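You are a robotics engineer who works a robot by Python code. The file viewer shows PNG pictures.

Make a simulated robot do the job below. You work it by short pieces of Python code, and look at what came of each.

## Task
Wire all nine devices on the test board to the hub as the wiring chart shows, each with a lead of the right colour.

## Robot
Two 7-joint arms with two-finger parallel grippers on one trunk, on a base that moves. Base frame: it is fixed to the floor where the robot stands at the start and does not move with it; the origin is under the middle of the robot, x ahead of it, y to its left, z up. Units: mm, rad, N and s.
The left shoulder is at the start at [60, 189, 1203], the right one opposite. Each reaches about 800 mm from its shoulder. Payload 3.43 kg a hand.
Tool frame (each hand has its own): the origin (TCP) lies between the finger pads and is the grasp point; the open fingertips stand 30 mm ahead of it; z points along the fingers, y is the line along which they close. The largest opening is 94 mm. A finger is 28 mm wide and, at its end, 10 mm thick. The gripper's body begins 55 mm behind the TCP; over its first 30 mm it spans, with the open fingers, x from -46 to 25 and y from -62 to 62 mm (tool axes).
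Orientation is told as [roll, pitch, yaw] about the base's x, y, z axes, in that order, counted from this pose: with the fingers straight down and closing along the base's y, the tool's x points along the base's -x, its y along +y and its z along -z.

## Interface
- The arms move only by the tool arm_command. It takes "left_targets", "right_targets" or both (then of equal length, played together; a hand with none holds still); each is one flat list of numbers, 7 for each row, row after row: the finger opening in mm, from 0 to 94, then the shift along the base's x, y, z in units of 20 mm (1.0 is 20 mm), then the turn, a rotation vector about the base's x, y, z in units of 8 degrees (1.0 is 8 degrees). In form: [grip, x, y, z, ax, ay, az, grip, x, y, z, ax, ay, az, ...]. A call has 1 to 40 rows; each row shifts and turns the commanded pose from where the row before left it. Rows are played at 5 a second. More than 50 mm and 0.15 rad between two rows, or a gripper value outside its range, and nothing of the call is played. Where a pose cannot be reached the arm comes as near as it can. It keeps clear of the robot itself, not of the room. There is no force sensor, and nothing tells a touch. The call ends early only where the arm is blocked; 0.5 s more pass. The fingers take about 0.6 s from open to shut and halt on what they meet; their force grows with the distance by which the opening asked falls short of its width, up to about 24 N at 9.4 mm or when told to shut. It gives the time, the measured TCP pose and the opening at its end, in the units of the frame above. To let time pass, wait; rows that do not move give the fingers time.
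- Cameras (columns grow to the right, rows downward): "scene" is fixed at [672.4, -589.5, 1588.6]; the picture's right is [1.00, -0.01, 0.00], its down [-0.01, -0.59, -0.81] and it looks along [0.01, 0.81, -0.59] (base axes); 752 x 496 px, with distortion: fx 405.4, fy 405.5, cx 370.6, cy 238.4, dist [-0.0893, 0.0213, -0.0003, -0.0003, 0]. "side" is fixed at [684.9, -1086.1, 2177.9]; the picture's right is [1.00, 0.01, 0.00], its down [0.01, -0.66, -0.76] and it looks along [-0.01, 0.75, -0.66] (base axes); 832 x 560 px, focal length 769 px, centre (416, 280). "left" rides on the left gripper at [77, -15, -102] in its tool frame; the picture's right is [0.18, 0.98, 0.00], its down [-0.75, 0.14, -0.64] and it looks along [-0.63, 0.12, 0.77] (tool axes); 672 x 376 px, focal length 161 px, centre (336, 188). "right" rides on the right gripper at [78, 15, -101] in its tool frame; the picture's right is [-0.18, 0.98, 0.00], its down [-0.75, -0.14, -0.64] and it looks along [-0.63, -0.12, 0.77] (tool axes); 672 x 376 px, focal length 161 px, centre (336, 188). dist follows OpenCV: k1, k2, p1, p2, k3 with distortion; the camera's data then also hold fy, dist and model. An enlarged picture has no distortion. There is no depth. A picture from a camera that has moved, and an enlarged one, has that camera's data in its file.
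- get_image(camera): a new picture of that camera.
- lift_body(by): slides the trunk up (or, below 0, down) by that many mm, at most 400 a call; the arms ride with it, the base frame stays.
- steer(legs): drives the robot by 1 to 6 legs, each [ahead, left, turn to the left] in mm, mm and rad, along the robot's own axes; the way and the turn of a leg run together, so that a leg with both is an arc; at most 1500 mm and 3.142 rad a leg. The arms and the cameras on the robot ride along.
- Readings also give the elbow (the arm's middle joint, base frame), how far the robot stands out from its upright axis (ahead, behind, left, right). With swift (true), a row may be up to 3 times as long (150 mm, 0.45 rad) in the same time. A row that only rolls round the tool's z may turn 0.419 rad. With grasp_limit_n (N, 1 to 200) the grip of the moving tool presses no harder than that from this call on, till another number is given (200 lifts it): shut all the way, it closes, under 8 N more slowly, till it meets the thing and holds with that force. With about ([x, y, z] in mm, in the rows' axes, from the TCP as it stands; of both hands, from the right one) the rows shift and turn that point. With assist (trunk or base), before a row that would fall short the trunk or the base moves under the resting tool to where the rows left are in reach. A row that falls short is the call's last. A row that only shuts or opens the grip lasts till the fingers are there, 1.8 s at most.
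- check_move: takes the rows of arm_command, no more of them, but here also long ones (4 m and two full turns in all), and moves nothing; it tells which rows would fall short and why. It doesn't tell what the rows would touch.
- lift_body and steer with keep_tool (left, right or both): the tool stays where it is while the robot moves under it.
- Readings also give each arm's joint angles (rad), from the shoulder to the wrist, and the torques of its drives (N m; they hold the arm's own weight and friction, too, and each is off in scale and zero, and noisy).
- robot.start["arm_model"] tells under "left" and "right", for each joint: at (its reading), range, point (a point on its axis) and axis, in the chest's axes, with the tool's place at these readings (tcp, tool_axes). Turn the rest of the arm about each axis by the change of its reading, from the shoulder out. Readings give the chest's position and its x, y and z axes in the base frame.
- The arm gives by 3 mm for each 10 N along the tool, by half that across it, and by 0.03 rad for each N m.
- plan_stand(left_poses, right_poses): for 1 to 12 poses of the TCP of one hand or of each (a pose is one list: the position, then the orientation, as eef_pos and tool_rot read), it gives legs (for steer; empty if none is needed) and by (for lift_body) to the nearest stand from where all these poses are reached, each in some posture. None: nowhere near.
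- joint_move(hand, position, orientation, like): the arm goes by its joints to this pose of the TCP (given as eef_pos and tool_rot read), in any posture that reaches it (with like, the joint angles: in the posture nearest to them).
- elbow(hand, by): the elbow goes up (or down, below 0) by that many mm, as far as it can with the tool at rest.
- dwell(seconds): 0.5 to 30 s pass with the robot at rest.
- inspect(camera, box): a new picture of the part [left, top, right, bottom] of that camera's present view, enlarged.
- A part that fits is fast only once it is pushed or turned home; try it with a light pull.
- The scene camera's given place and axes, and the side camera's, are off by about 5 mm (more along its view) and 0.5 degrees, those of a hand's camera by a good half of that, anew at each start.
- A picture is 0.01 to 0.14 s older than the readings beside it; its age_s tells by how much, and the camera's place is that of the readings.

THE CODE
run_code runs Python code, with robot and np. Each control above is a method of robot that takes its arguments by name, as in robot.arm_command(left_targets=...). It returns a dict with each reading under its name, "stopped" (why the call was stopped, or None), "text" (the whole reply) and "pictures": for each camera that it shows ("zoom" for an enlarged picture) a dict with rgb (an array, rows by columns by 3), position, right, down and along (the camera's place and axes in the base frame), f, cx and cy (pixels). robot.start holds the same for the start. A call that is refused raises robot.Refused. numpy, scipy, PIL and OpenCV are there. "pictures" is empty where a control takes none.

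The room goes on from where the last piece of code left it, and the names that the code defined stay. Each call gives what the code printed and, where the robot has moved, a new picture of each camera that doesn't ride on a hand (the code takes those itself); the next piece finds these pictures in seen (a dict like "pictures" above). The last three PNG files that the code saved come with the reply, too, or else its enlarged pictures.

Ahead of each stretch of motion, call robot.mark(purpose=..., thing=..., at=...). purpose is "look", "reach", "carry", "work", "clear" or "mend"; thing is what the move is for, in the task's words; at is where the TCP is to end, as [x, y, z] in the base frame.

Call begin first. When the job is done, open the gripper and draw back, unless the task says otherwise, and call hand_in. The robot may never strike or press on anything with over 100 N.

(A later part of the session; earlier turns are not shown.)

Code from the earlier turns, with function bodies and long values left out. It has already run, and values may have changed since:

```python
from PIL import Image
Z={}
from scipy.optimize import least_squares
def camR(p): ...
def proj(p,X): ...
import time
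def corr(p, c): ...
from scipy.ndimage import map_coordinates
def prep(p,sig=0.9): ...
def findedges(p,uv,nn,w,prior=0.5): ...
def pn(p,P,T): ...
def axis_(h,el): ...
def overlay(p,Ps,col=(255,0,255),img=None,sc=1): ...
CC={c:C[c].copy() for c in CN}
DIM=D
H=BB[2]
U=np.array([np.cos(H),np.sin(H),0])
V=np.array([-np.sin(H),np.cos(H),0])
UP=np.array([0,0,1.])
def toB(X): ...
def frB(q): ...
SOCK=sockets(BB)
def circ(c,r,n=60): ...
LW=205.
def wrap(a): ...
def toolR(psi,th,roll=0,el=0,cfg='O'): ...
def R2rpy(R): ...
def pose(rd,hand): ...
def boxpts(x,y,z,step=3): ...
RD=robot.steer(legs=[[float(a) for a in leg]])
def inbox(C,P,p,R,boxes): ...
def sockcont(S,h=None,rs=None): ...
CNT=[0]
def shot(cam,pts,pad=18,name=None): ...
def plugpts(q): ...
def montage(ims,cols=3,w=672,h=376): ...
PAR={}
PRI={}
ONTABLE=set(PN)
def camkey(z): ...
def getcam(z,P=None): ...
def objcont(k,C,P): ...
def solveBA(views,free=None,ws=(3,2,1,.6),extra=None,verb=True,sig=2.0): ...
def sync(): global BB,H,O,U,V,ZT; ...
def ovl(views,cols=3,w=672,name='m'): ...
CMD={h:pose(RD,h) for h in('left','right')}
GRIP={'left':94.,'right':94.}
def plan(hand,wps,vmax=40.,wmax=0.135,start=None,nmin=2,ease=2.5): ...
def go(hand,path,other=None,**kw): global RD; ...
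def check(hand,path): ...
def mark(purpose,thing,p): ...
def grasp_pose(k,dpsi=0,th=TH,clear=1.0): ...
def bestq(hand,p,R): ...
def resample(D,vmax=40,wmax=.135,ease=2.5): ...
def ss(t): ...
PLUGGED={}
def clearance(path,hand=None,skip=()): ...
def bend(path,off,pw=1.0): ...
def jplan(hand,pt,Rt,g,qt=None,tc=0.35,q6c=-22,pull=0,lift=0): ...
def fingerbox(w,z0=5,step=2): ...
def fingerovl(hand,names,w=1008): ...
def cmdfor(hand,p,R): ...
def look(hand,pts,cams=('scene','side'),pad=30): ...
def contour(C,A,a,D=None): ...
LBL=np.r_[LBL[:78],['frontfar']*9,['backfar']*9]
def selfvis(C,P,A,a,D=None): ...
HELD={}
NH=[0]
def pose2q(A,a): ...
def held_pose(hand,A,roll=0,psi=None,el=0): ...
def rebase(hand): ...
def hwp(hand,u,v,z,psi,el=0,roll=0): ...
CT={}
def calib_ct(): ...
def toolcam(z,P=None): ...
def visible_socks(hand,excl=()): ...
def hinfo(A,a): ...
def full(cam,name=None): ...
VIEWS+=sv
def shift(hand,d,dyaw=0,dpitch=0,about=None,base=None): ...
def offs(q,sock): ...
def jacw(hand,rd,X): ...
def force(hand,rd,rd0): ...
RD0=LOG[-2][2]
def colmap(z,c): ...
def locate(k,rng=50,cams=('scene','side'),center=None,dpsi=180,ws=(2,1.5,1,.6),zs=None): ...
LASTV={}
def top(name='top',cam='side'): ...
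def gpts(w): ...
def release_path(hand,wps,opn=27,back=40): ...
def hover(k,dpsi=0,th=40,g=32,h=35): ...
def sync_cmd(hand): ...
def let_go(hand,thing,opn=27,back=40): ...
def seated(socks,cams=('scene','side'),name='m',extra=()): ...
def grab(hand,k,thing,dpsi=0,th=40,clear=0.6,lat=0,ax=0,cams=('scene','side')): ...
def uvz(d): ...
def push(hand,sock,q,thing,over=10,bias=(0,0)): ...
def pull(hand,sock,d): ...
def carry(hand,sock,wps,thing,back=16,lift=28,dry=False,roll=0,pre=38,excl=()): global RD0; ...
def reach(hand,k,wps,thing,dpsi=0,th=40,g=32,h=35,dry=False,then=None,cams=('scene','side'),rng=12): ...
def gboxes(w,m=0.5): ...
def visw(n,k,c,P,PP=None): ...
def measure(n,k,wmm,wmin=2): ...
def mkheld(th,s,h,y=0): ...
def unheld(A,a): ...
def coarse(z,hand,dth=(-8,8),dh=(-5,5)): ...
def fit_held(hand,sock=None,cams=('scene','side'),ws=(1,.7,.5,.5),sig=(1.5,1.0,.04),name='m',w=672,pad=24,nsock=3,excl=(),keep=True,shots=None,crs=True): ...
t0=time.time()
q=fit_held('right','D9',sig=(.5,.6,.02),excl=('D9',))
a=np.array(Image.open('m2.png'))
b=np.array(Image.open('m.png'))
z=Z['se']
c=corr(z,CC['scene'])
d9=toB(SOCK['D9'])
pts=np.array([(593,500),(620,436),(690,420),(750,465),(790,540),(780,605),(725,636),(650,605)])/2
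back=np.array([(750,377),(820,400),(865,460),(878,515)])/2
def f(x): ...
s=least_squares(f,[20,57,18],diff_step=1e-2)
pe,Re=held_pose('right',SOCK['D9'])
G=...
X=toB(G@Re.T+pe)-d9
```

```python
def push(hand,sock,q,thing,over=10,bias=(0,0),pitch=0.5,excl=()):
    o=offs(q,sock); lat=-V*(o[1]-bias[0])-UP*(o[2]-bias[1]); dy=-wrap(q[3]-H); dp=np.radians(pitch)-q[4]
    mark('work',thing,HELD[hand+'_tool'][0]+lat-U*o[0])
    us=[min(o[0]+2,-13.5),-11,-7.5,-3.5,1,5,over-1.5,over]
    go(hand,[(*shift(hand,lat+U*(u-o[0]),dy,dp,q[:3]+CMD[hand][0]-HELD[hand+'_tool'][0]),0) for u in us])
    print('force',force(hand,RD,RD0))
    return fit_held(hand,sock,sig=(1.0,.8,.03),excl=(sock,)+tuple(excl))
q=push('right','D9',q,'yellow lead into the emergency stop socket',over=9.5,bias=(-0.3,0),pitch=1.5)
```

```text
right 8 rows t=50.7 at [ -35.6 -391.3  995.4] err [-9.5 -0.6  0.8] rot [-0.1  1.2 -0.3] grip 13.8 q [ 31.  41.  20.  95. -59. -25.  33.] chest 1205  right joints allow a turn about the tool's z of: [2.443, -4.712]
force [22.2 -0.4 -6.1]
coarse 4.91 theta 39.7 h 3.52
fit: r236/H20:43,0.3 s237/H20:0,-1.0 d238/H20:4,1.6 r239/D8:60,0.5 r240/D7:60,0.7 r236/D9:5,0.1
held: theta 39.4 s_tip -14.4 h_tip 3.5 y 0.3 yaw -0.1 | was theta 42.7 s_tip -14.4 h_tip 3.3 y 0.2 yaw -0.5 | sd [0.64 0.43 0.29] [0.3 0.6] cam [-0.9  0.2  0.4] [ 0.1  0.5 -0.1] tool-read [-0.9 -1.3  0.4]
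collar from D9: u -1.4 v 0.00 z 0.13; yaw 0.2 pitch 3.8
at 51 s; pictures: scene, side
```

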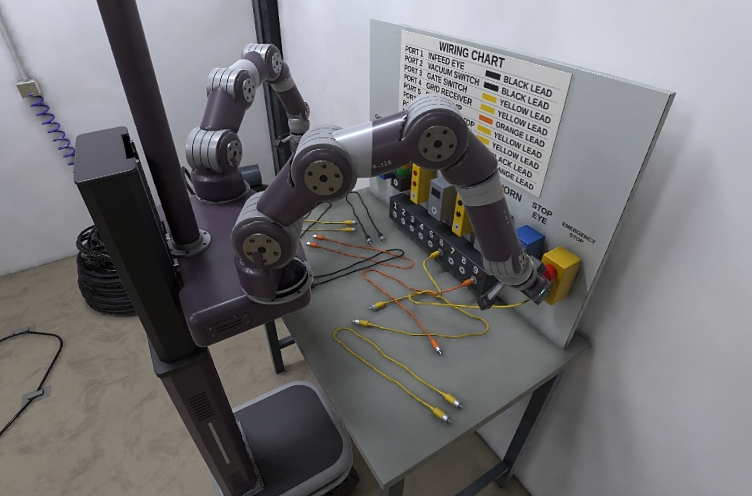

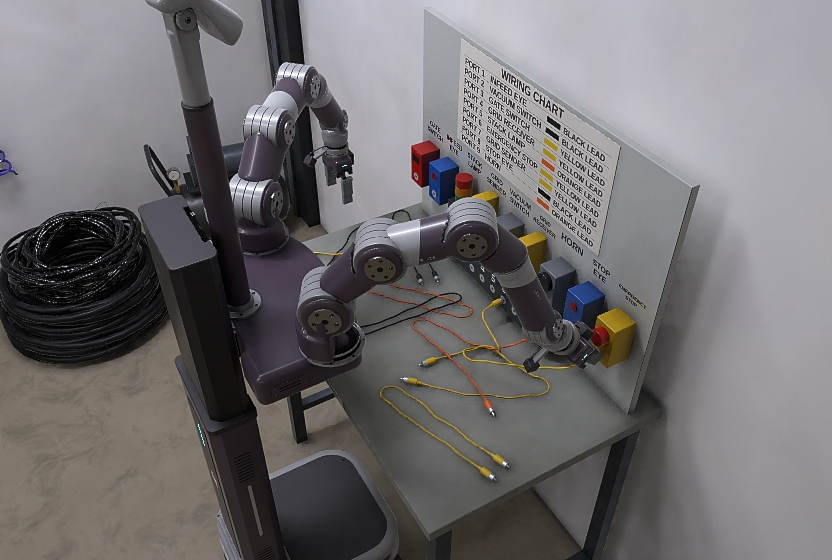

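View /workdir/runs/start0/m.png

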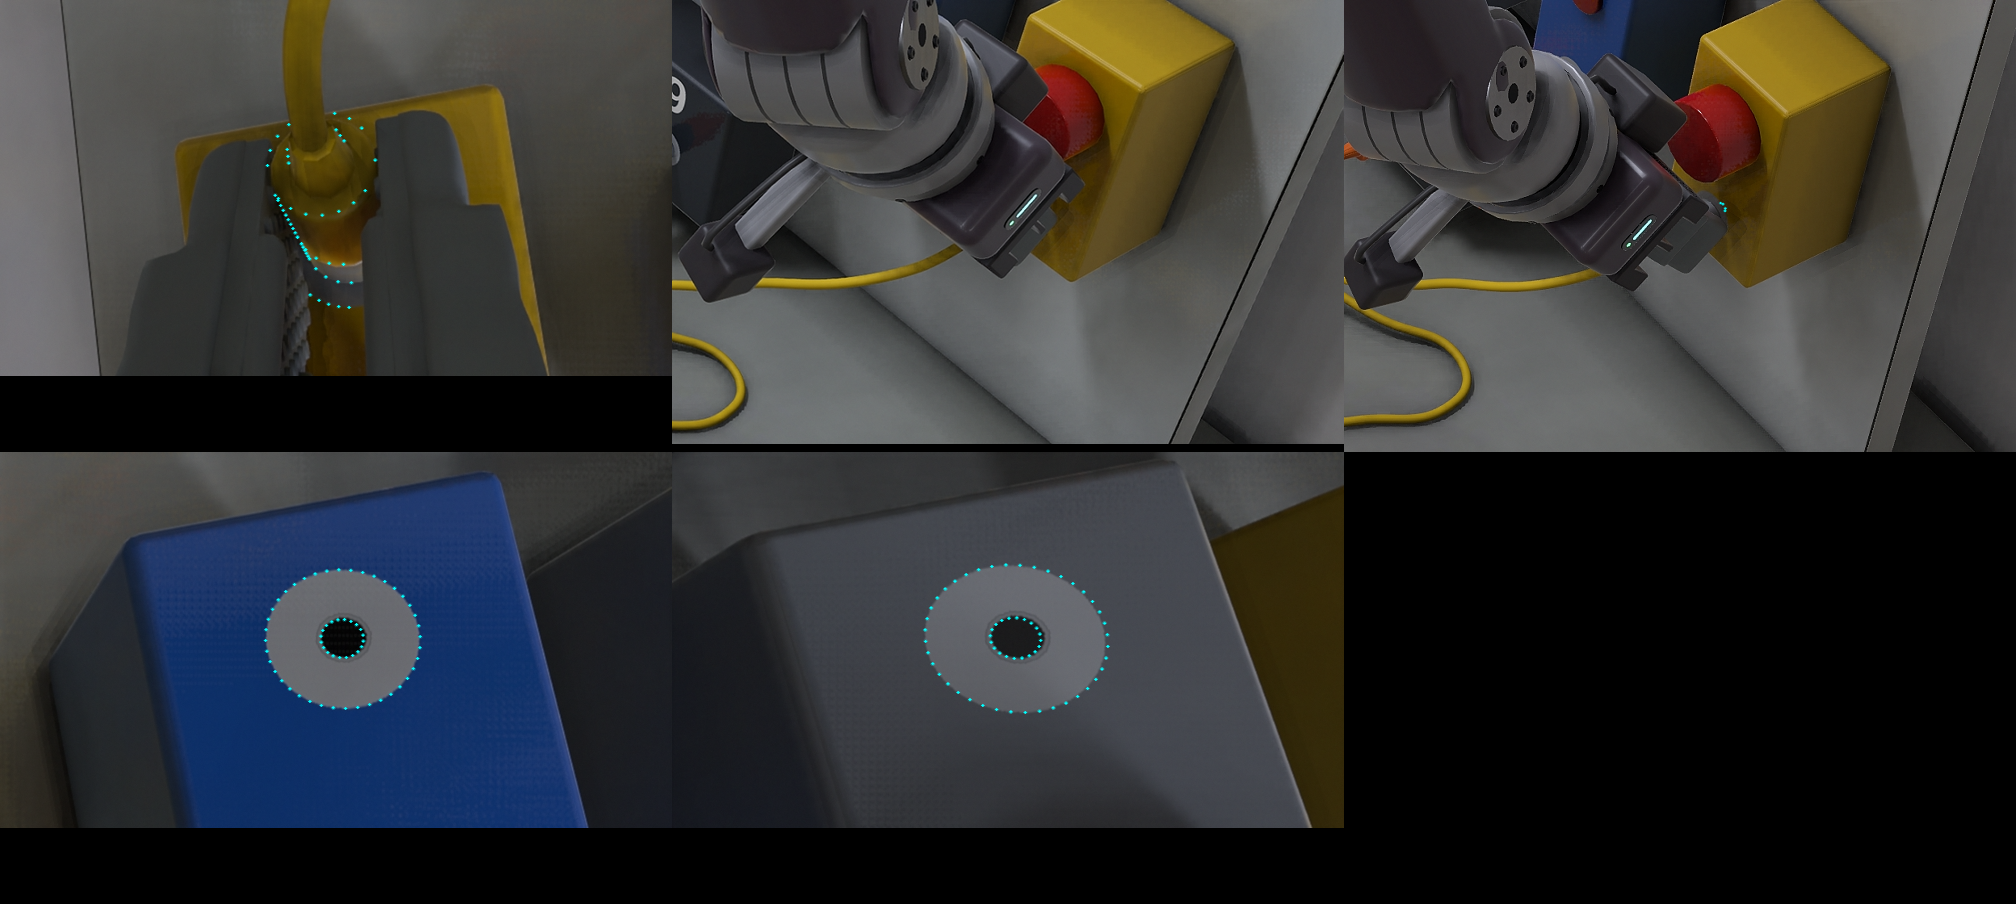

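```python
go('right',[(*shift('right',U*2+UP*1.5),0)])
print('force',force('right',RD,RD0))
q=fit_held('right','D9',sig=(1.0,.8,.03),excl=('D9',))
```

```text
right 1 rows t=51.2 at [ -35.4 -391.5  995.8] err [-11.2  -0.7  -0.3] rot [-0.2  1.6 -0.2] grip 13.8 q [ 31.  41.  19.  95. -61. -24.  35.] chest 1205  right joints allow a turn about the tool's z of: [2.443, -4.712]
force [22.7 -1.6 -1.4]
coarse 4.78 theta 39.4 h 3.75
fit: r241/H21:42,0.2 s242/H21:0,-1.0 d243/H21:1,1.6 r244/D8:60,0.4 r245/D7:59,0.9 r241/D9:5,0.9
held: theta 39.3 s_tip -14.6 h_tip 3.6 y 0.3 yaw -0.0 | was theta 39.4 s_tip -14.4 h_tip 3.5 y 0.3 yaw -0.1 | sd [0.69 0.45 0.32] [0.3 0.6] cam [-1.6  0.6 -0.9] [-0.1  0.4 -1.4] tool-read [ 0.  -1.2  0.1]
collar from D9: u -0.2 v 0.17 z -0.13; yaw 0.5 pitch 3.4
at 51 s; pictures: scene, side
```

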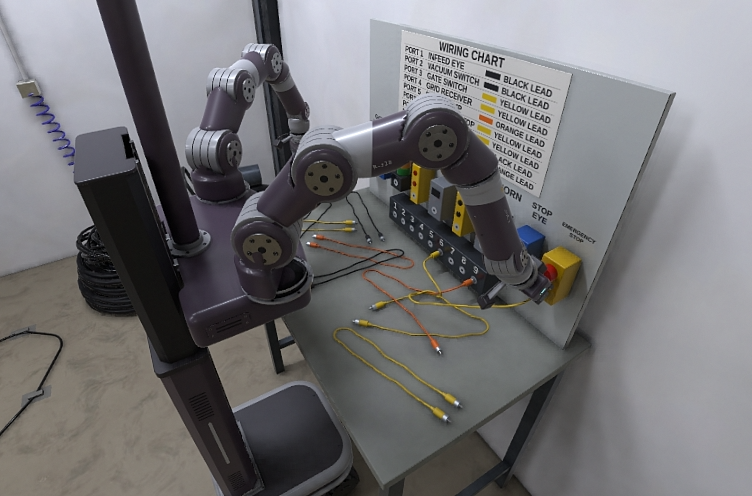

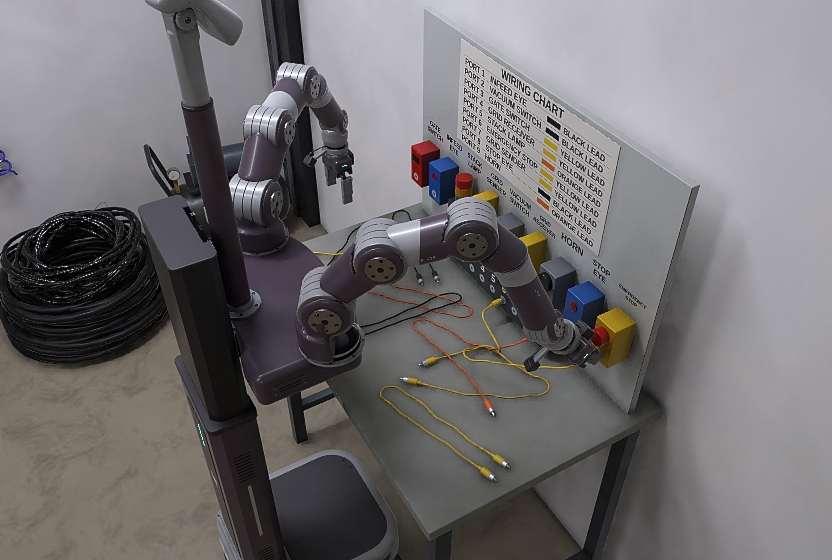

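```python
def pull(hand,sock,d,dz=1.5,excl=()):
    r0=RD; go(hand,[(*shift(hand,(-U*d-UP*dz)*f),0) for f in(.4,.8,1)]); F=force(hand,RD,RD0); mv=uvz(np.array(RD[hand+'_eef_pos'])-r0[hand+'_eef_pos']); print('pull force',F,'hand moved',mv.round(1))
    q=fit_held(hand,sock,sig=(1.0,.8,.03),excl=(sock,)+tuple(excl),cams=(),name='m2')
    return offs(q,sock)[0]>-2.2 and mv[0]>-1.8
def let_go(hand,thing,opn=27,back=42,up=40):
    p,R=CMD[hand]; d=-U*np.cos(np.radians(up))+UP*np.sin(np.radians(up)); mark('clear',thing,p+back*d)
    return go(hand,[(p,R,float(opn))]+[(p+back*f*d,R,float(opn)) for f in(.2,.6,1)])
if pull('right','D9',14.5):
    PLUGGED['D9']='Y3a'; let_go('right','yellow lead',up=35)
    vs=locate('O2a',40)[:1]+locate('Y2a',20)[:1]+locate('Y2b',25)[:1]
    seated(['D9'],extra=vs); top()
```

```text
right 3 rows t=52.0 at [ -36.1 -391.4  994.9] err [ 2.5 -0.6  0.3] rot [ 0.3  0.2 -0.2] grip 13.8 q [ 31.  39.  21.  95. -56. -27.  30.] chest 1203  right joints allow a turn about the tool's z of: [2.443, -4.538]
pull force [-4.6  0.3  1.3] hand moved [-0.8  0.1 -0.9]
coarse 4.80 theta 40.3 h 3.61
fit: r246/H22:43,0.4 r247/D8:60,0.4 r248/D7:60,0.8 r246/D9:5,0.6
held: theta 40.5 s_tip -15.1 h_tip 3.5 y 0.2 yaw -0.4 | was theta 39.3 s_tip -14.6 h_tip 3.6 y 0.3 yaw -0.0 | sd [0.75 0.48 0.32] [0.3 0.6] cam [-1.4  1.2 -0.4] [-0.4  0.2  0.1] tool-read [-0.2 -1.2  0.2]
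collar from D9: u -0.3 v 0.09 z -0.26; yaw 0.2 pitch 3.6
right 4 rows t=53.5 at [ -73.2 -391.8 1018.2] err [-0.1 -1.  -0.4] rot [ 0.3  0.2 -0.2] grip 26.3 q [ 34.  32.  23. 103. -57. -28.  28.] chest 1203  right joints allow a turn about the tool's z of: [2.618, -4.363]
fit: 
O2a score 19.0 [-203.2 -302.4  804.4] [-100.1   -0.2] moved 13.3
fit: 
Y2a score 19.3 [-329.9 -116.7  804.4] [133.5  -0.5] moved 3.7
fit: 
Y2b score 18.2 [-265.9  -98.8  804.4] [177.   0.] moved 12.7
fit: s255/S_D9:18,0.5 d256/S_D9:48,0.3
D9 collar offset [-1.4 -0.1 -0.1] yaw,pitch [ 0.9 -0. ]
at 53 s; pictures: scene, side, top.png
```

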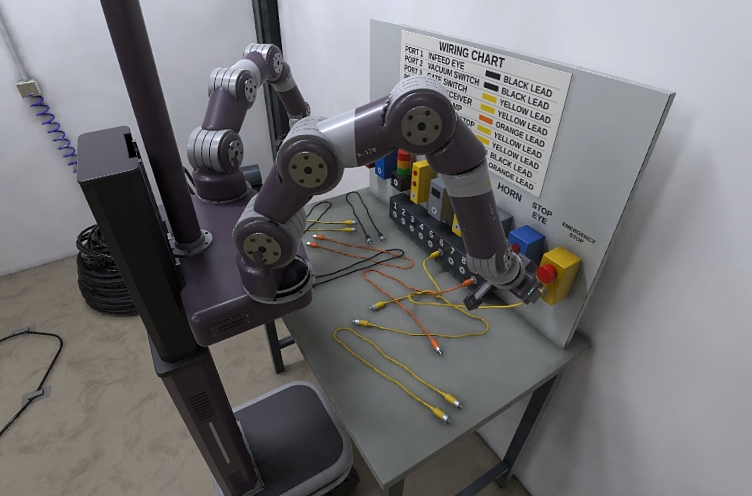

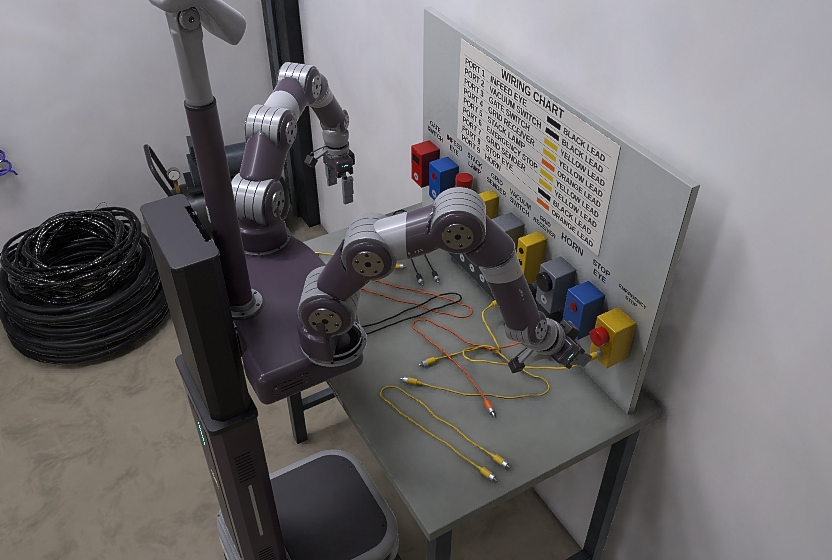

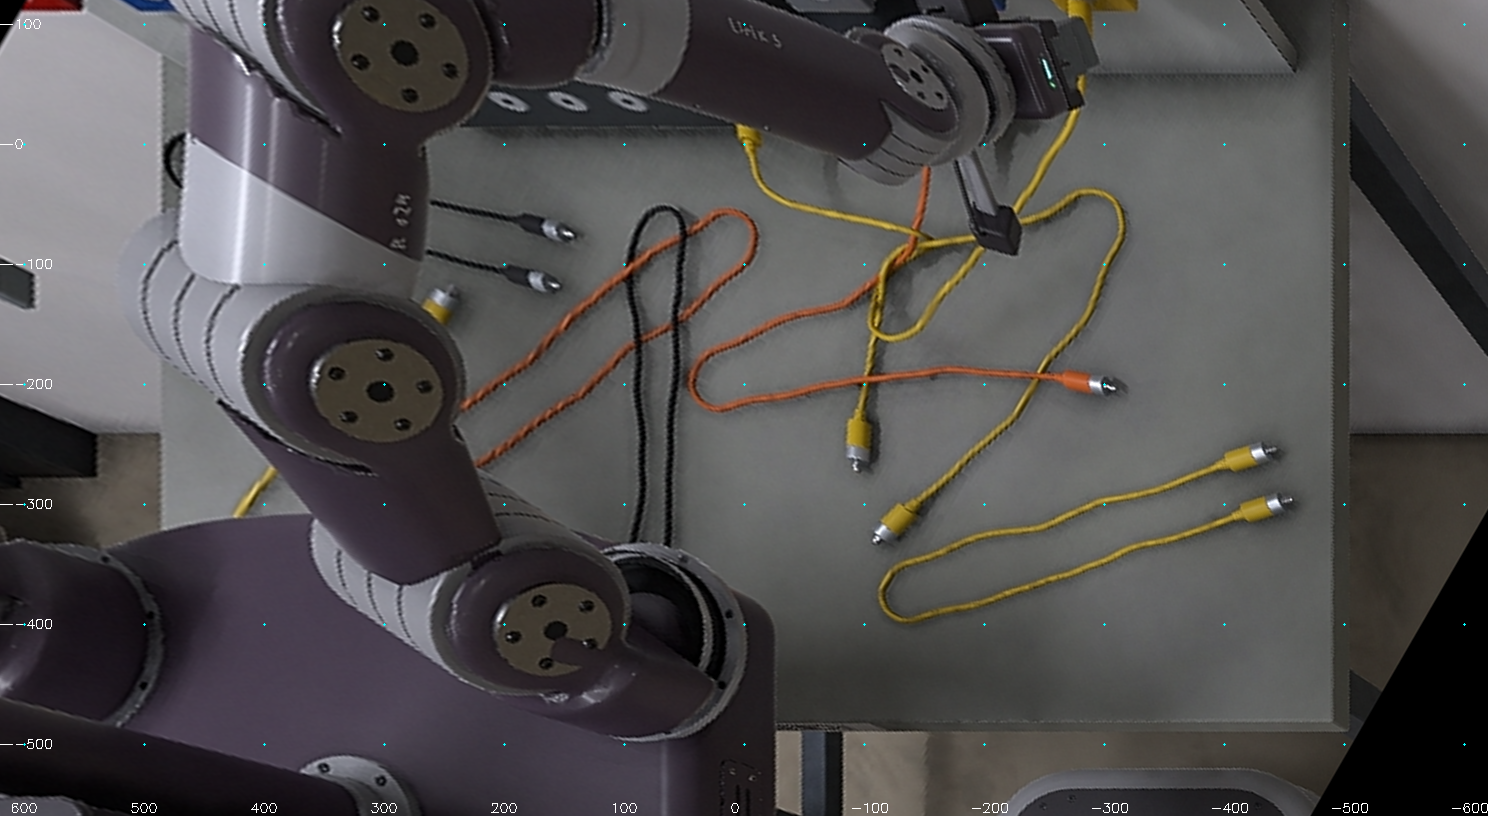

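View /workdir/runs/start0/m.png

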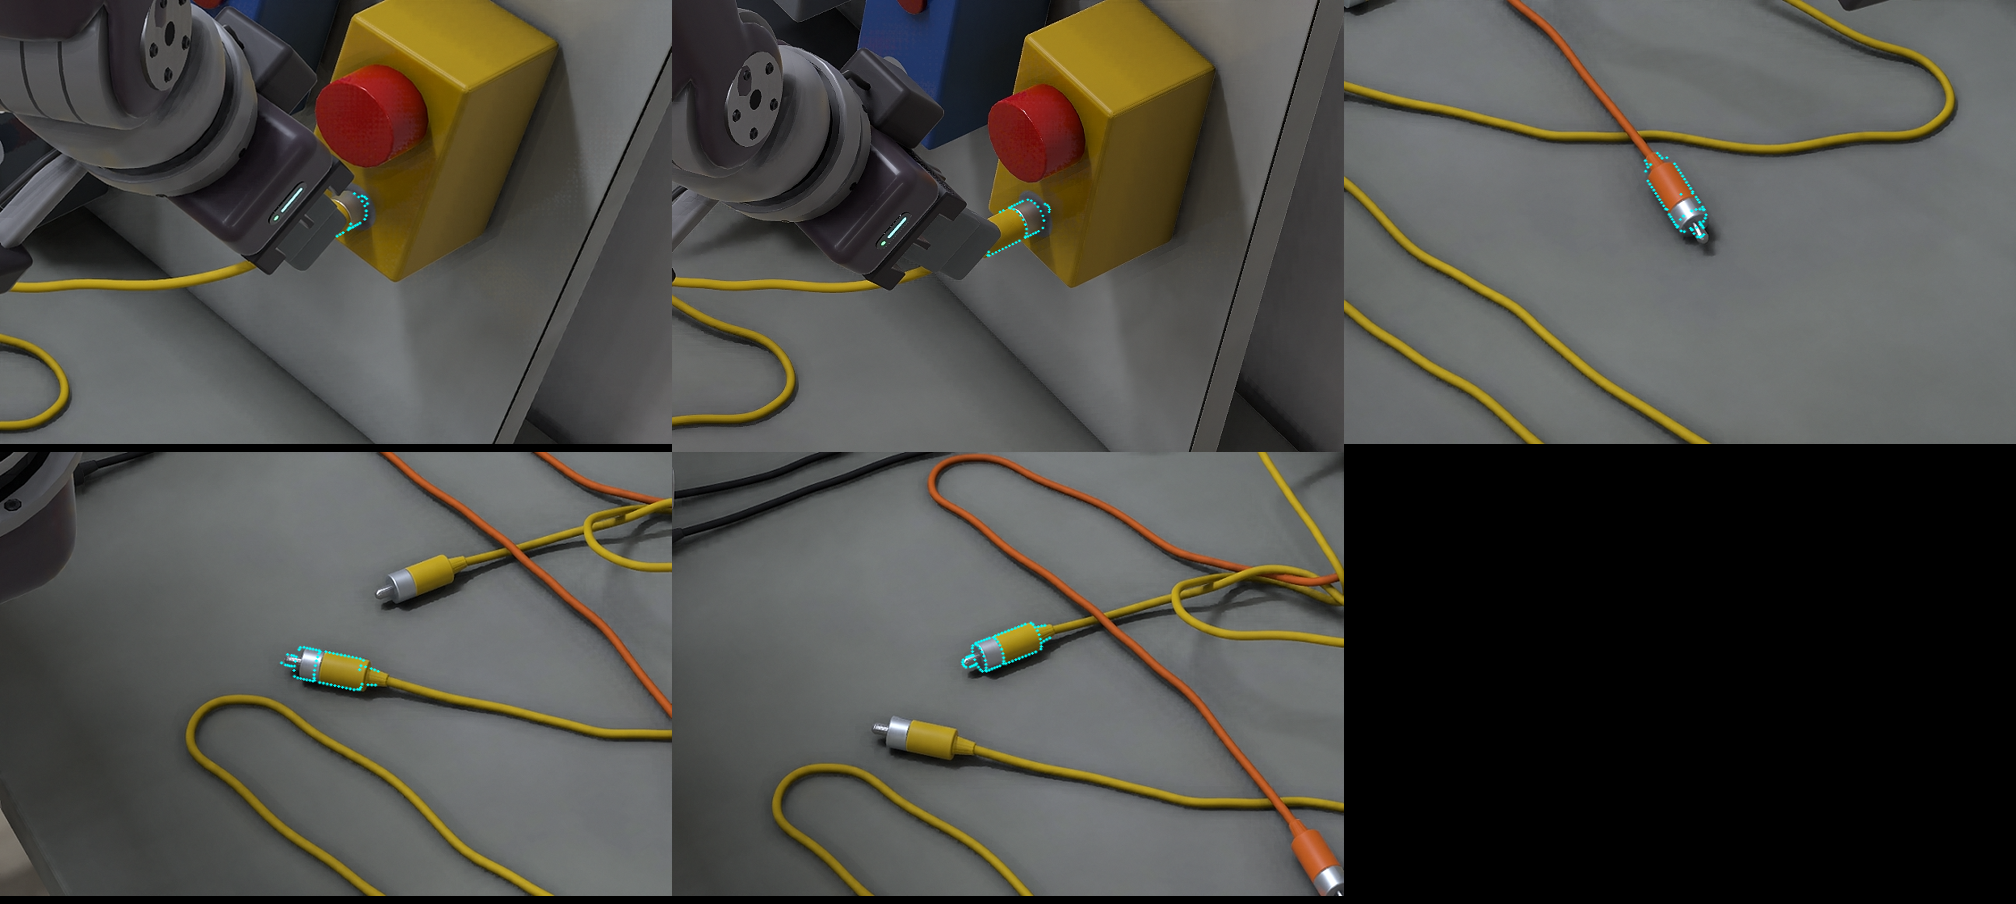

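```python
def wwp(u,v,z,psi,g,th=40):
    """way point given by the wrist's place"""
    R=toolR(H+np.radians(psi),np.radians(th),cfg='U'); return (frB([u,v,z])+LW*R[:,2],R,g)
def wrist(p,R): return toB(p-LW*R[:,2]).round()
hv=hover('B3a',0,38,28); print(wrist(*CMD['right']),wrist(*hv[:2]))
wps=[wwp(-255,-300,1150,35,28),wwp(-250,-150,1100,90,28),wwp(-240,-20,1060,140,28,39)]
path=reach('right','B3a',wps,'black lead',th=38,g=28,dry=True)
for q in path[::2]: print(toB(q[0]).round(),np.degrees(R2rpy(q[1])-[0,0,H]).round())
```

```text
[-216. -392. 1165.] [-236.   62. 1027.]
finger-table 4@25; finger-plugD9 23@0; finger-estop 32@0; body-table 45@25; finger-dev9 49@0; of 26
every row is in reach
[ -76. -384. 1018.] [ -0. -44.   2.]
[-101. -326. 1010.] [ -0. -42.  13.]
[-133. -254.  998.] [ -0. -40.  28.]
[-164. -187.  986.] [  0. -40.  44.]
[-193. -122.  972.] [  0. -40.  59.]
[-221.  -64.  957.] [ -0. -40.  74.]
[-249.  -19.  943.] [ -0. -40.  90.]
[-280.   16.  930.] [ -0. -40. 105.]
[-311.   45.  917.] [  0. -40. 120.]
[-335.   62.  904.] [  0. -39. 136.]
[-348.   63.  891.] [   0.  -39. -209.]
[-358.   63.  878.] [   0.  -38. -194.]
[-362.   62.  867.] [   0.  -38. -181.]
at 53 s; pictures: scene, side
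```

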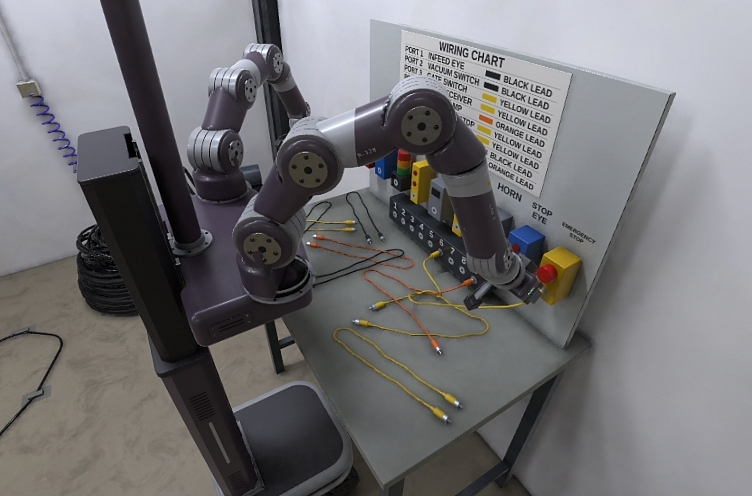

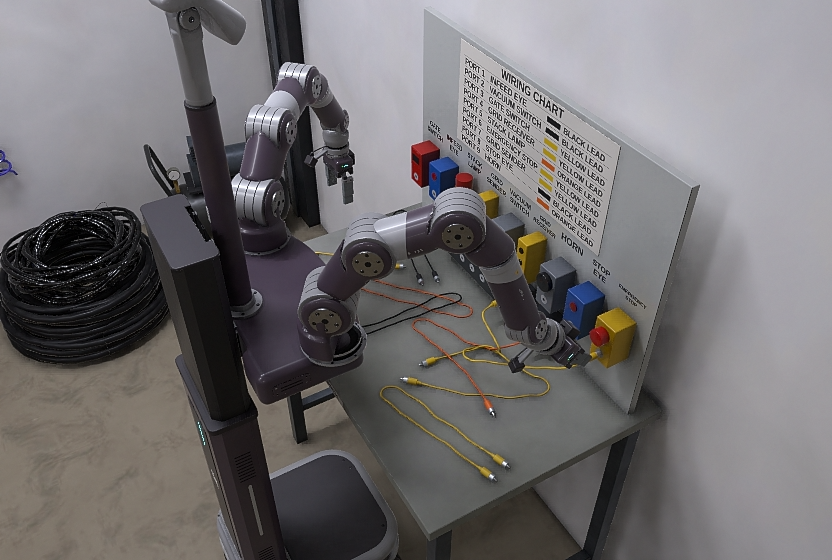

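```python
def reach(hand,k,wps,thing,dpsi=0,th=40,g=32,h=35,dry=False,cams=('scene','side'),rng=12,loc=True):
    hv=hover(k,dpsi,th,g,h); path=plan(hand,wps+[hv]); pg,Rg=grasp_pose(k,np.radians(dpsi),np.radians(th))
    print(clearance(path[1:]+[(pg+[0,0,3],Rg,g)])); t=check(hand,path+[(pg,Rg,g)]); print(t)
    if dry or 'every row' not in t: return path
    mark('reach',thing,pg); go(hand,path)
    if loc: relocate(hand,k,cams,rng)
def relocate(hand,k,cams=('scene','side'),rng=12,static=(),prior=None):
    """plug pose at the hover; the hand camera's pose noise is estimated along with it"""
    q0=PAR[k].copy(); zh=shot(hand,plugpts(q0),60); zs=[zh]+[shot(c,plugpts(q0),60) for c in cams]; ck=camkey(zh)
    PAR[ck]=np.zeros(6); PRI[ck]=(np.zeros(6),np.array([1.,1,1,.002,.002,.002])); pm=pose(RD,hand)[0]
    rdg=(lambda P:(toolcam(zh,P)[0]-pm)/1.0,[ck]); sv=[(shot(hand,plugpts(PAR[s]))['name'],s) for s in static]
    solveBA(sv or [(zh['name'],k)],free=[ck],ws=(3,2,1) if sv else (),extra=[rdg],verb=False) if sv else None
    vs=locate(k,rng,dpsi=24,zs=zs); kk=vs[0][1]; ex=[rdg]
    if prior: ex.append((lambda P:(P[kk][:2]-q0[:2])/prior,[kk]))
    solveBA(vs+sv,free=[kk,ck],ws=(2,1.5,1,.6),extra=ex,verb=2); PAR[k]=PAR[kk].copy(); sync()
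    print(' ->',k,toB(PAR[k][:3]).round(1),np.degrees([wrap(PAR[k][3]-H),PAR[k][4]]).round(1),'vs before',uvz(PAR[k][:3]-q0[:3]).round(1),'cam',PAR[ck][:3].round(1),'track',uvz(toolcam(zh)[0]-CMD[hand][0]).round(1))
    ovl(vs+sv)
reach('right','B3a',wps,'black lead',th=38,g=28,loc=False)
relocate('right','B3a',cams=(),static=('B3b',),prior=1.5)
seated(['D9'],name='m2')
a=np.array(Image.open('m2.png')); b=np.array(Image.open('m.png')); Image.fromarray(np.vstack([a,b])).save('m.png')
```

```text
finger-table 4@25; finger-plugD9 23@0; finger-estop 32@0; body-table 45@25; finger-dev9 49@0; of 26
every row is in reach
right 26 rows t=59.1 at [-362.1   60.2  865.5] err [-0.1 -1.2  0.2] rot [-0.4 -0.   0.1] grip 27.7 q [ -41.   59.   19.   93. -146.  -46.    9.] chest 1204  right joints allow a turn about the tool's z of: [2.793, -3.142]
fit: r257/B3a_158:41,0.9
B3a score 10.8 [-405.8   62.7  804.6] [174.    0.3] moved 9.9
fit: r257/B3a_158:47,0.9 r258/B3b:71,0.8
 -> B3a [-398.3   61.5  804.6] [179.4   0.3] vs before [-2.3  0.3  0.2] cam [ 0.4  0.8 -0.7] track [-0.3 -0.2 -0.2]
fit: s259/S_D9:69,0.5 d260/S_D9:71,0.4
D9 collar offset [-0.9 -0.1 -0.1] yaw,pitch [0.2 1.6]
at 59 s; pictures: scene, side, m2.png, m.png
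```

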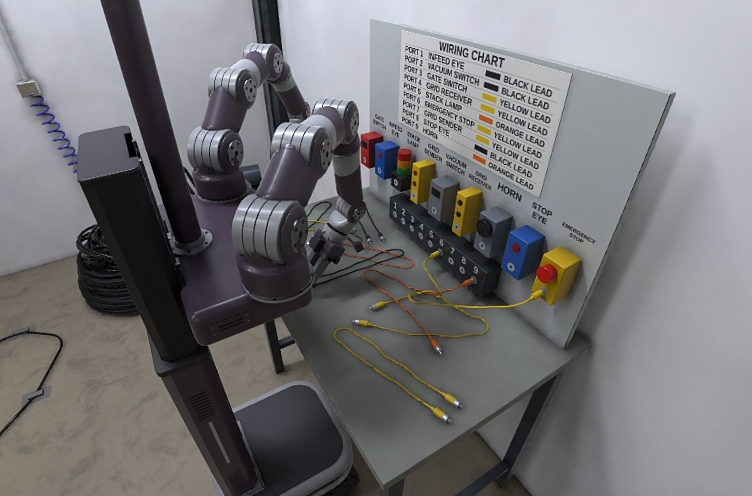

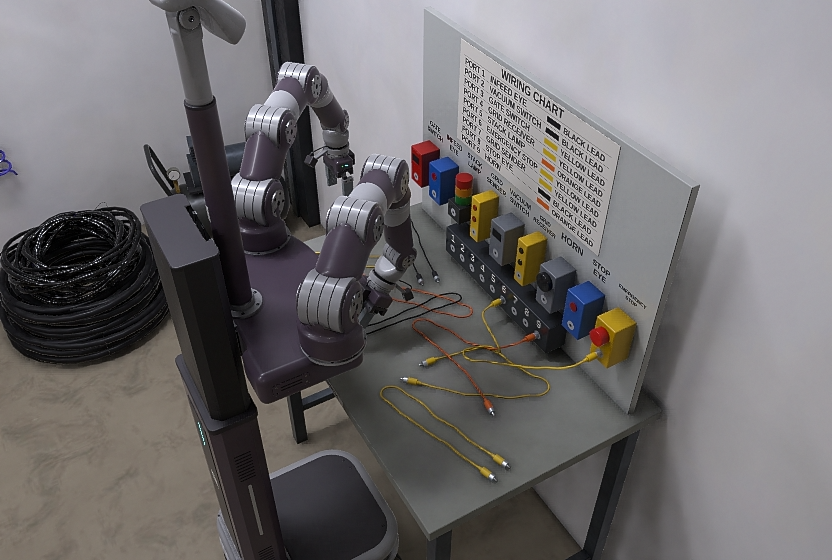

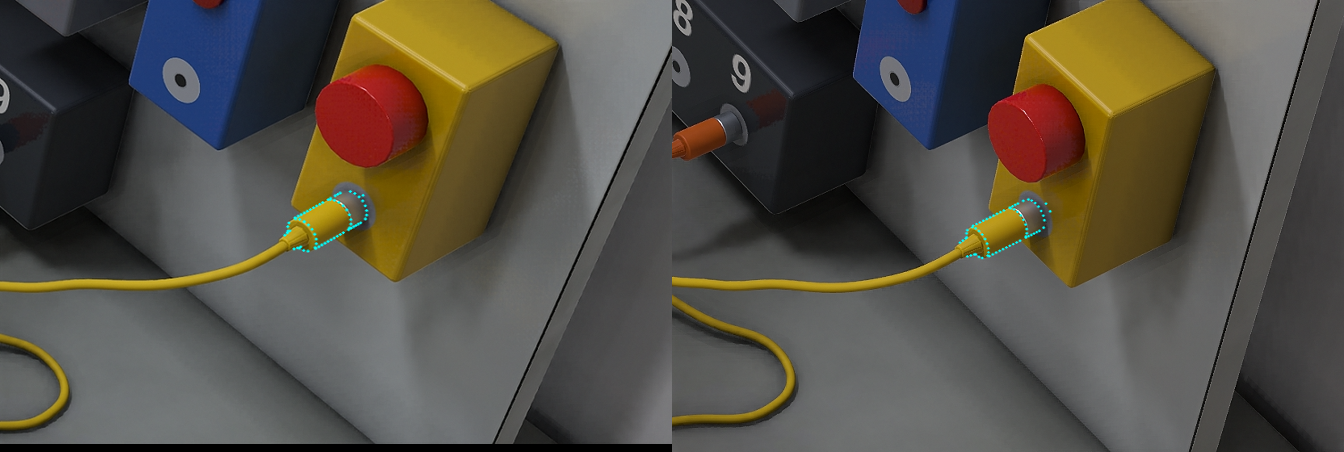

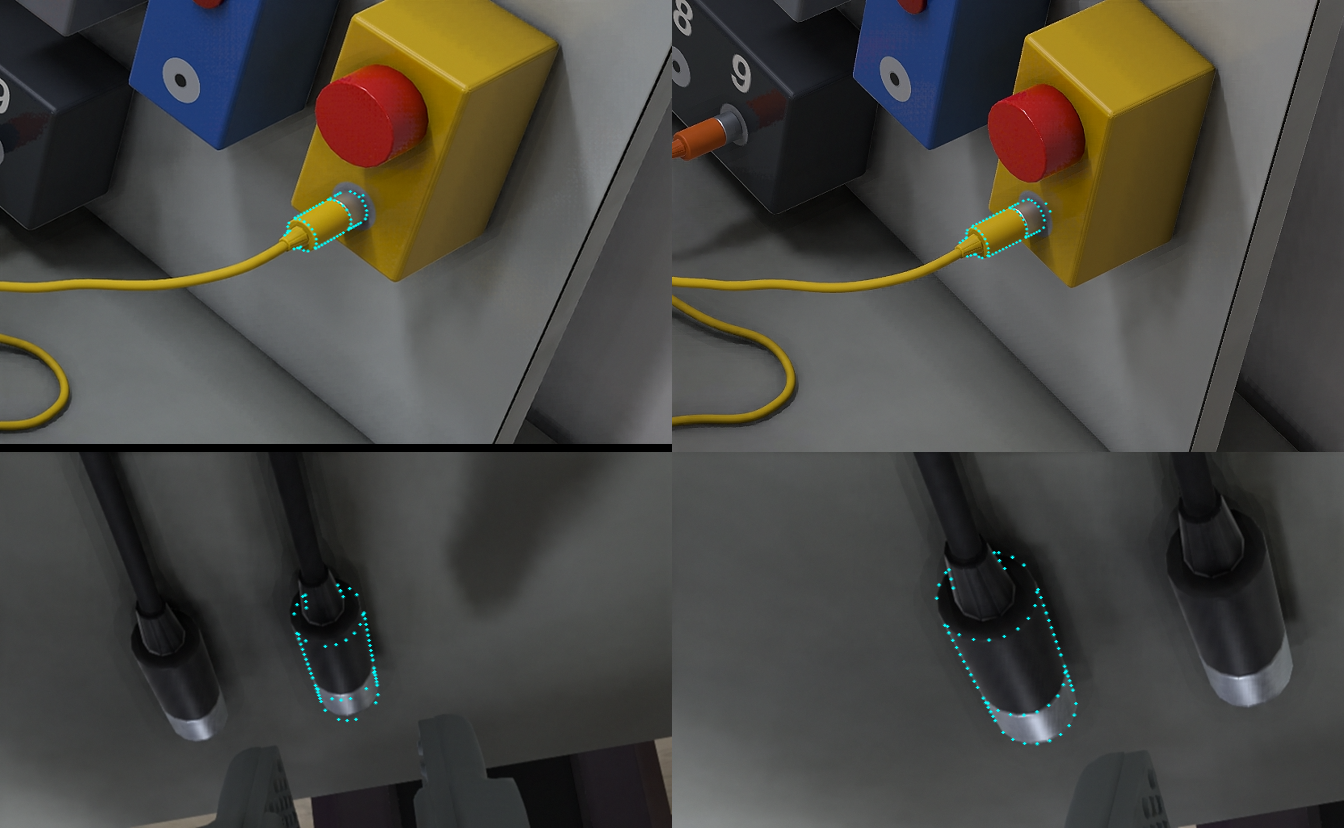

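View /workdir/runs/start0/m.png

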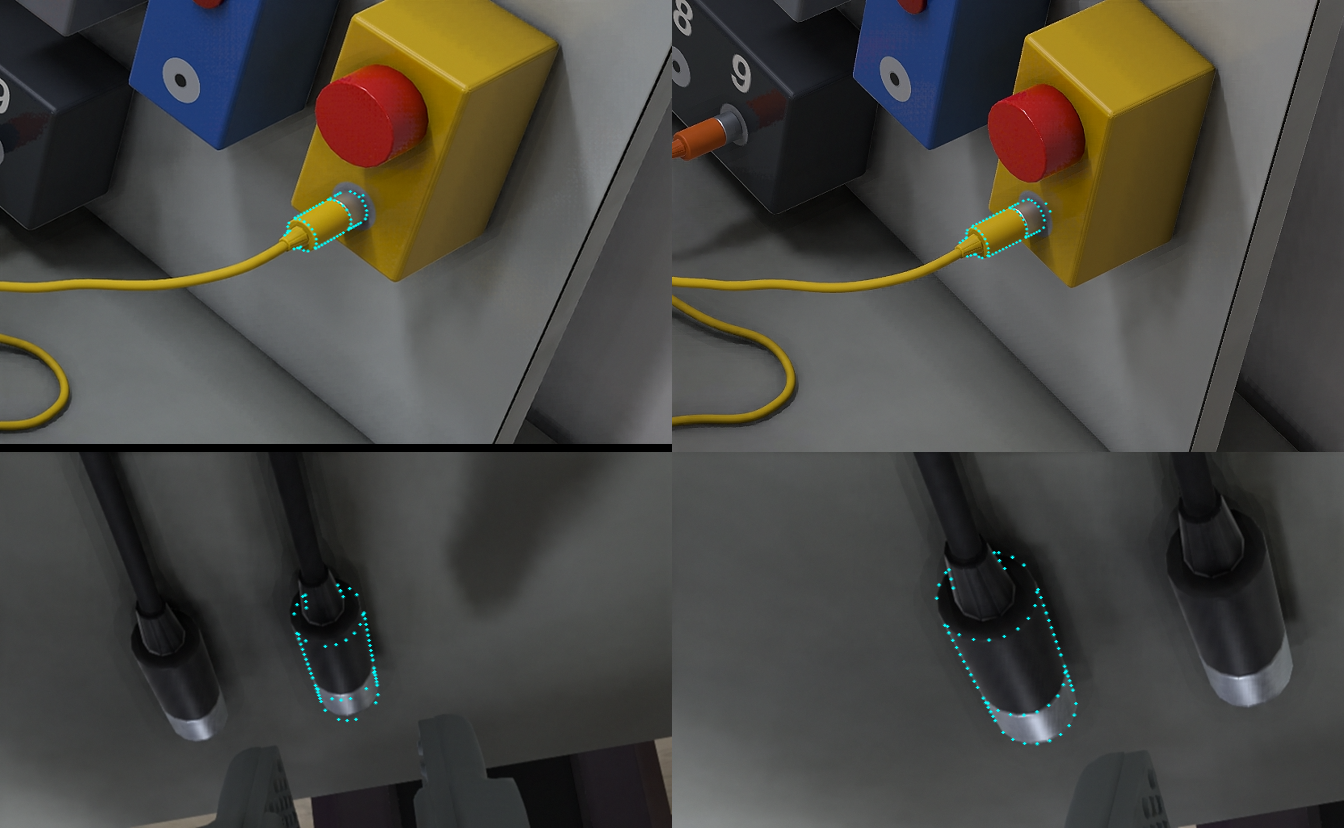

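```python
def relocate(hand,k,cams=('scene','side'),rng=0,static=(),prior=None):
    q0=PAR[k].copy()
    if rng and cams: locate(k,rng,cams=cams,dpsi=40)
    q1=PAR[k].copy(); zh=shot(hand,plugpts(q1),60); zs=[zh]+[shot(c,plugpts(q1),60) for c in cams]; ck=camkey(zh)
    PAR[ck]=np.zeros(6); PRI[ck]=(np.zeros(6),np.array([1.,1,1,.002,.002,.002])); pm=pose(RD,hand)[0]
    rdg=(lambda P:(toolcam(zh,P)[0]-pm)/1.0,[ck]); sv=[(shot(hand,plugpts(PAR[s]))['name'],s) for s in static]
    kk='%s_%d'%(k,CNT[0]); PAR[kk]=q1.copy(); ONTABLE.add(kk); vs=[(z['name'],kk) for z in zs]; ex=[rdg]
    if cams: solveBA(vs[1:],free=[kk],ws=(3,2,1),verb=False)
    solveBA(vs[:1]+sv,free=[ck],ws=(3,2,1),extra=ex,verb=False)
    if prior: ex.append((lambda P:(P[kk][:2]-q1[:2])/prior,[kk]))
    solveBA(vs+sv,free=[kk,ck],ws=(1.5,1,.6),extra=ex,verb=2)
    if k+'_0' not in PAR: PAR[k+'_0']=q0; ONTABLE.add(k+'_0'); VIEWS[:]=[(n,k+'_0' if o==k else o) for n,o in VIEWS]
    PAR[k]=PAR[kk].copy(); sync(); LASTV[k]=vs
    print(' ->',k,toB(PAR[k][:3]).round(1),np.degrees([wrap(PAR[k][3]-H),PAR[k][4]]).round(1),'vs before',uvz(PAR[k][:3]-q0[:3]).round(1),'cam',PAR[ck][:3].round(1),'track',uvz(toolcam(zh)[0]-CMD[hand][0]).round(1))
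    ovl(vs+sv)
def ovl(views,cols=3,w=None,name='m'):
    ims=[]
    for n in dict.fromkeys(v[0] for v in views):
        c=getcam(Z[n]); im=c['rgb']; allp=[]
        for v in views:
            if v[0]==n:
                P=objcont(v[1],c['position'],PAR)[0]; ok=measure(*v,.6)[2]>0.05; allp.append(proj(c,P))
                if ok.any(): im=overlay(c,P[ok],col=(0,255,255),img=im)
        m=np.vstack(allp).mean(0); S=370 if c['cam'] in('left','right') else 260; Hh,Ww=im.shape[:2]
        x0=int(np.clip(m[0]-S/2,0,Ww-S)); y0=int(np.clip(m[1]-S/2,0,Hh-S)); ims.append(im[y0:y0+S,x0:x0+S])
    Image.fromarray(montage(ims,min(4,len(ims)),370)).save(name+'.png')
PAR['B3a']=PAR['B3a_0'].copy(); sync()
relocate('right','B3a',cams=(),static=('B3b',),prior=1.5)
```

```text
fit: r261/B3a_162:69,0.5 r262/B3b:68,0.8
 -> B3a [-396.2   61.4  804.3] [-179.8   -0.1] vs before [-0.2  0.1 -0.1] cam [ 0.5  0.9 -0.6] track [-0.4 -0.2 -0.2]
at 59 s; pictures: m.png
```

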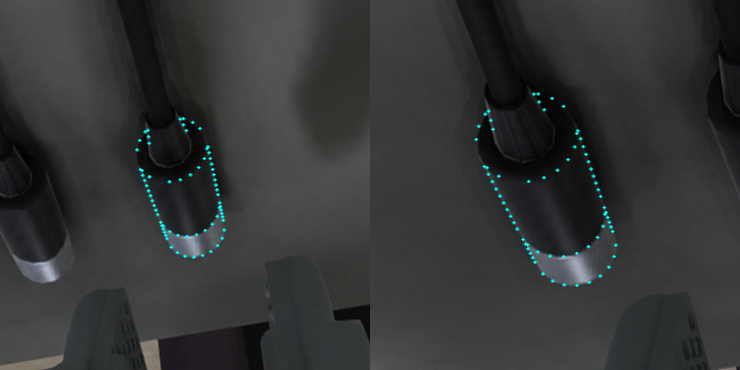

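```python
def grab(hand,k,thing,dpsi=0,th=40,clear=0.3,lat=0,ax=0,cams=('scene','side')):
    z=Z[LASTV[k][0][0]]; pm,Rm=toolcam(z) if z['cam']==hand and z['t']==RD['time_s'] else pose(RD,hand)
    pg,Rg=grasp_pose(k,np.radians(dpsi),np.radians(th),clear); a=axis_(PAR[k][3]+np.radians(dpsi),0); pg=pg+lat*np.cross(UP,a)+ax*a
    pc,Rc=CMD[hand]; pt=pg+(pc-pm); Rt=Rg@Rm.T@Rc
    path=plan(hand,[(pc+(pt-pc)*[1,1,.45],Rt,GRIP[hand]),(pt,Rt,GRIP[hand])],vmax=14,ease=1.5)
    mark('reach',thing,pg); go(hand,path+[(pt,Rt,0)])
    z=shot(hand,plugpts(PAR[k])); p,R=toolcam(z); p=(p+pose(RD,hand)[0]+pg)/3
    A=PAR[k][:3]-24.5*axis_(*PAR[k][3:])+24.5*a; A[2]=PAR[k][2]; al=R.T@axis_(PAR[k][3]+np.radians(dpsi),PAR[k][4]); al[1]=0; al/=np.linalg.norm(al)
    HELD[hand]=(R.T@(A-p)*[1,0,1],al)
    fit_held(hand,cams=cams,name='g',sig=(1.5 if cams else .7,1,1))
    return 13<RD[hand+'_grip_width']<15.5
if grab('right','B3a','black lead',0,38,cams=()):
    q=carry('right','P8',[wwp(-228,15,1050,135,0,38),wwp(-220,-45,1065,88,0,38),wwp(-225,-105,1062,40,0,38)],'black lead to hub port 8')
```

```text
right 5 rows t=60.6 at [-360.4   60.9  832.6] err [ 1.4 -0.8  2.9] rot [-0.  -0.3 -0. ] grip 13.9 q [ -41.   64.   19.   88. -145.  -44.    8.] chest 1204  right joints allow a turn about the tool's z of: [2.793, -3.142]
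coarse 5.47 theta 36.8 h 4.07
fit: r264/H23:44,0.6
held: theta 37.3 s_tip -17.3 h_tip 4.0 y 0.4 yaw 0.1 | was theta 37.8 s_tip -16.9 h_tip 3.3 y -0.0 yaw 0.0 | sd [0.88 0.78 0.79] [0.4 0.5] cam [ 0.6  0.2 -0.1] [-0.1  0.3  0. ] tool-read [ 0.   0.5 -0.2]
finger-hub 22@26; finger-plugP9 22@26; finger-table 31@0; finger-plugP6 42@22; body-dev6 49@26; of 27
every row is in reach
right 28 rows t=66.7 at [ -52.  -143.3  879.2] err [-0.6  1.  -0.9] rot [0.1 0.5 0.1] grip 13.7 q [ -7.  43.  40.  88.   9. -28.  -2.] chest 1203  right joints allow a turn about the tool's z of: [2.967, -2.967]
coarse 5.34 theta 36.3 h 4.46
fit: r265/H24:41,1.0 s266/H24:8,0.8 d267/H24:13,0.6 r268/P7:60,0.3 r269/P5:60,0.3 r270/P4:60,0.5 r265/P8:8,0.4
held: theta 37.1 s_tip -17.5 h_tip 4.3 y 0.4 yaw 0.1 | was theta 37.3 s_tip -17.3 h_tip 4.0 y 0.4 yaw 0.1 | sd [0.35 0.26 0.31] [0.4 0.6] cam [-1.3  1.2  0.2] [-1.  -0.2 -0.1] tool-read [-0.3 -0.3  1. ]
collar from P8: u -16.8 v 0.90 z -0.26; yaw 0.1 pitch -0.1
track [-0.9  0.7  0.2]
at 67 s; pictures: scene, side, g.png, m.png
```

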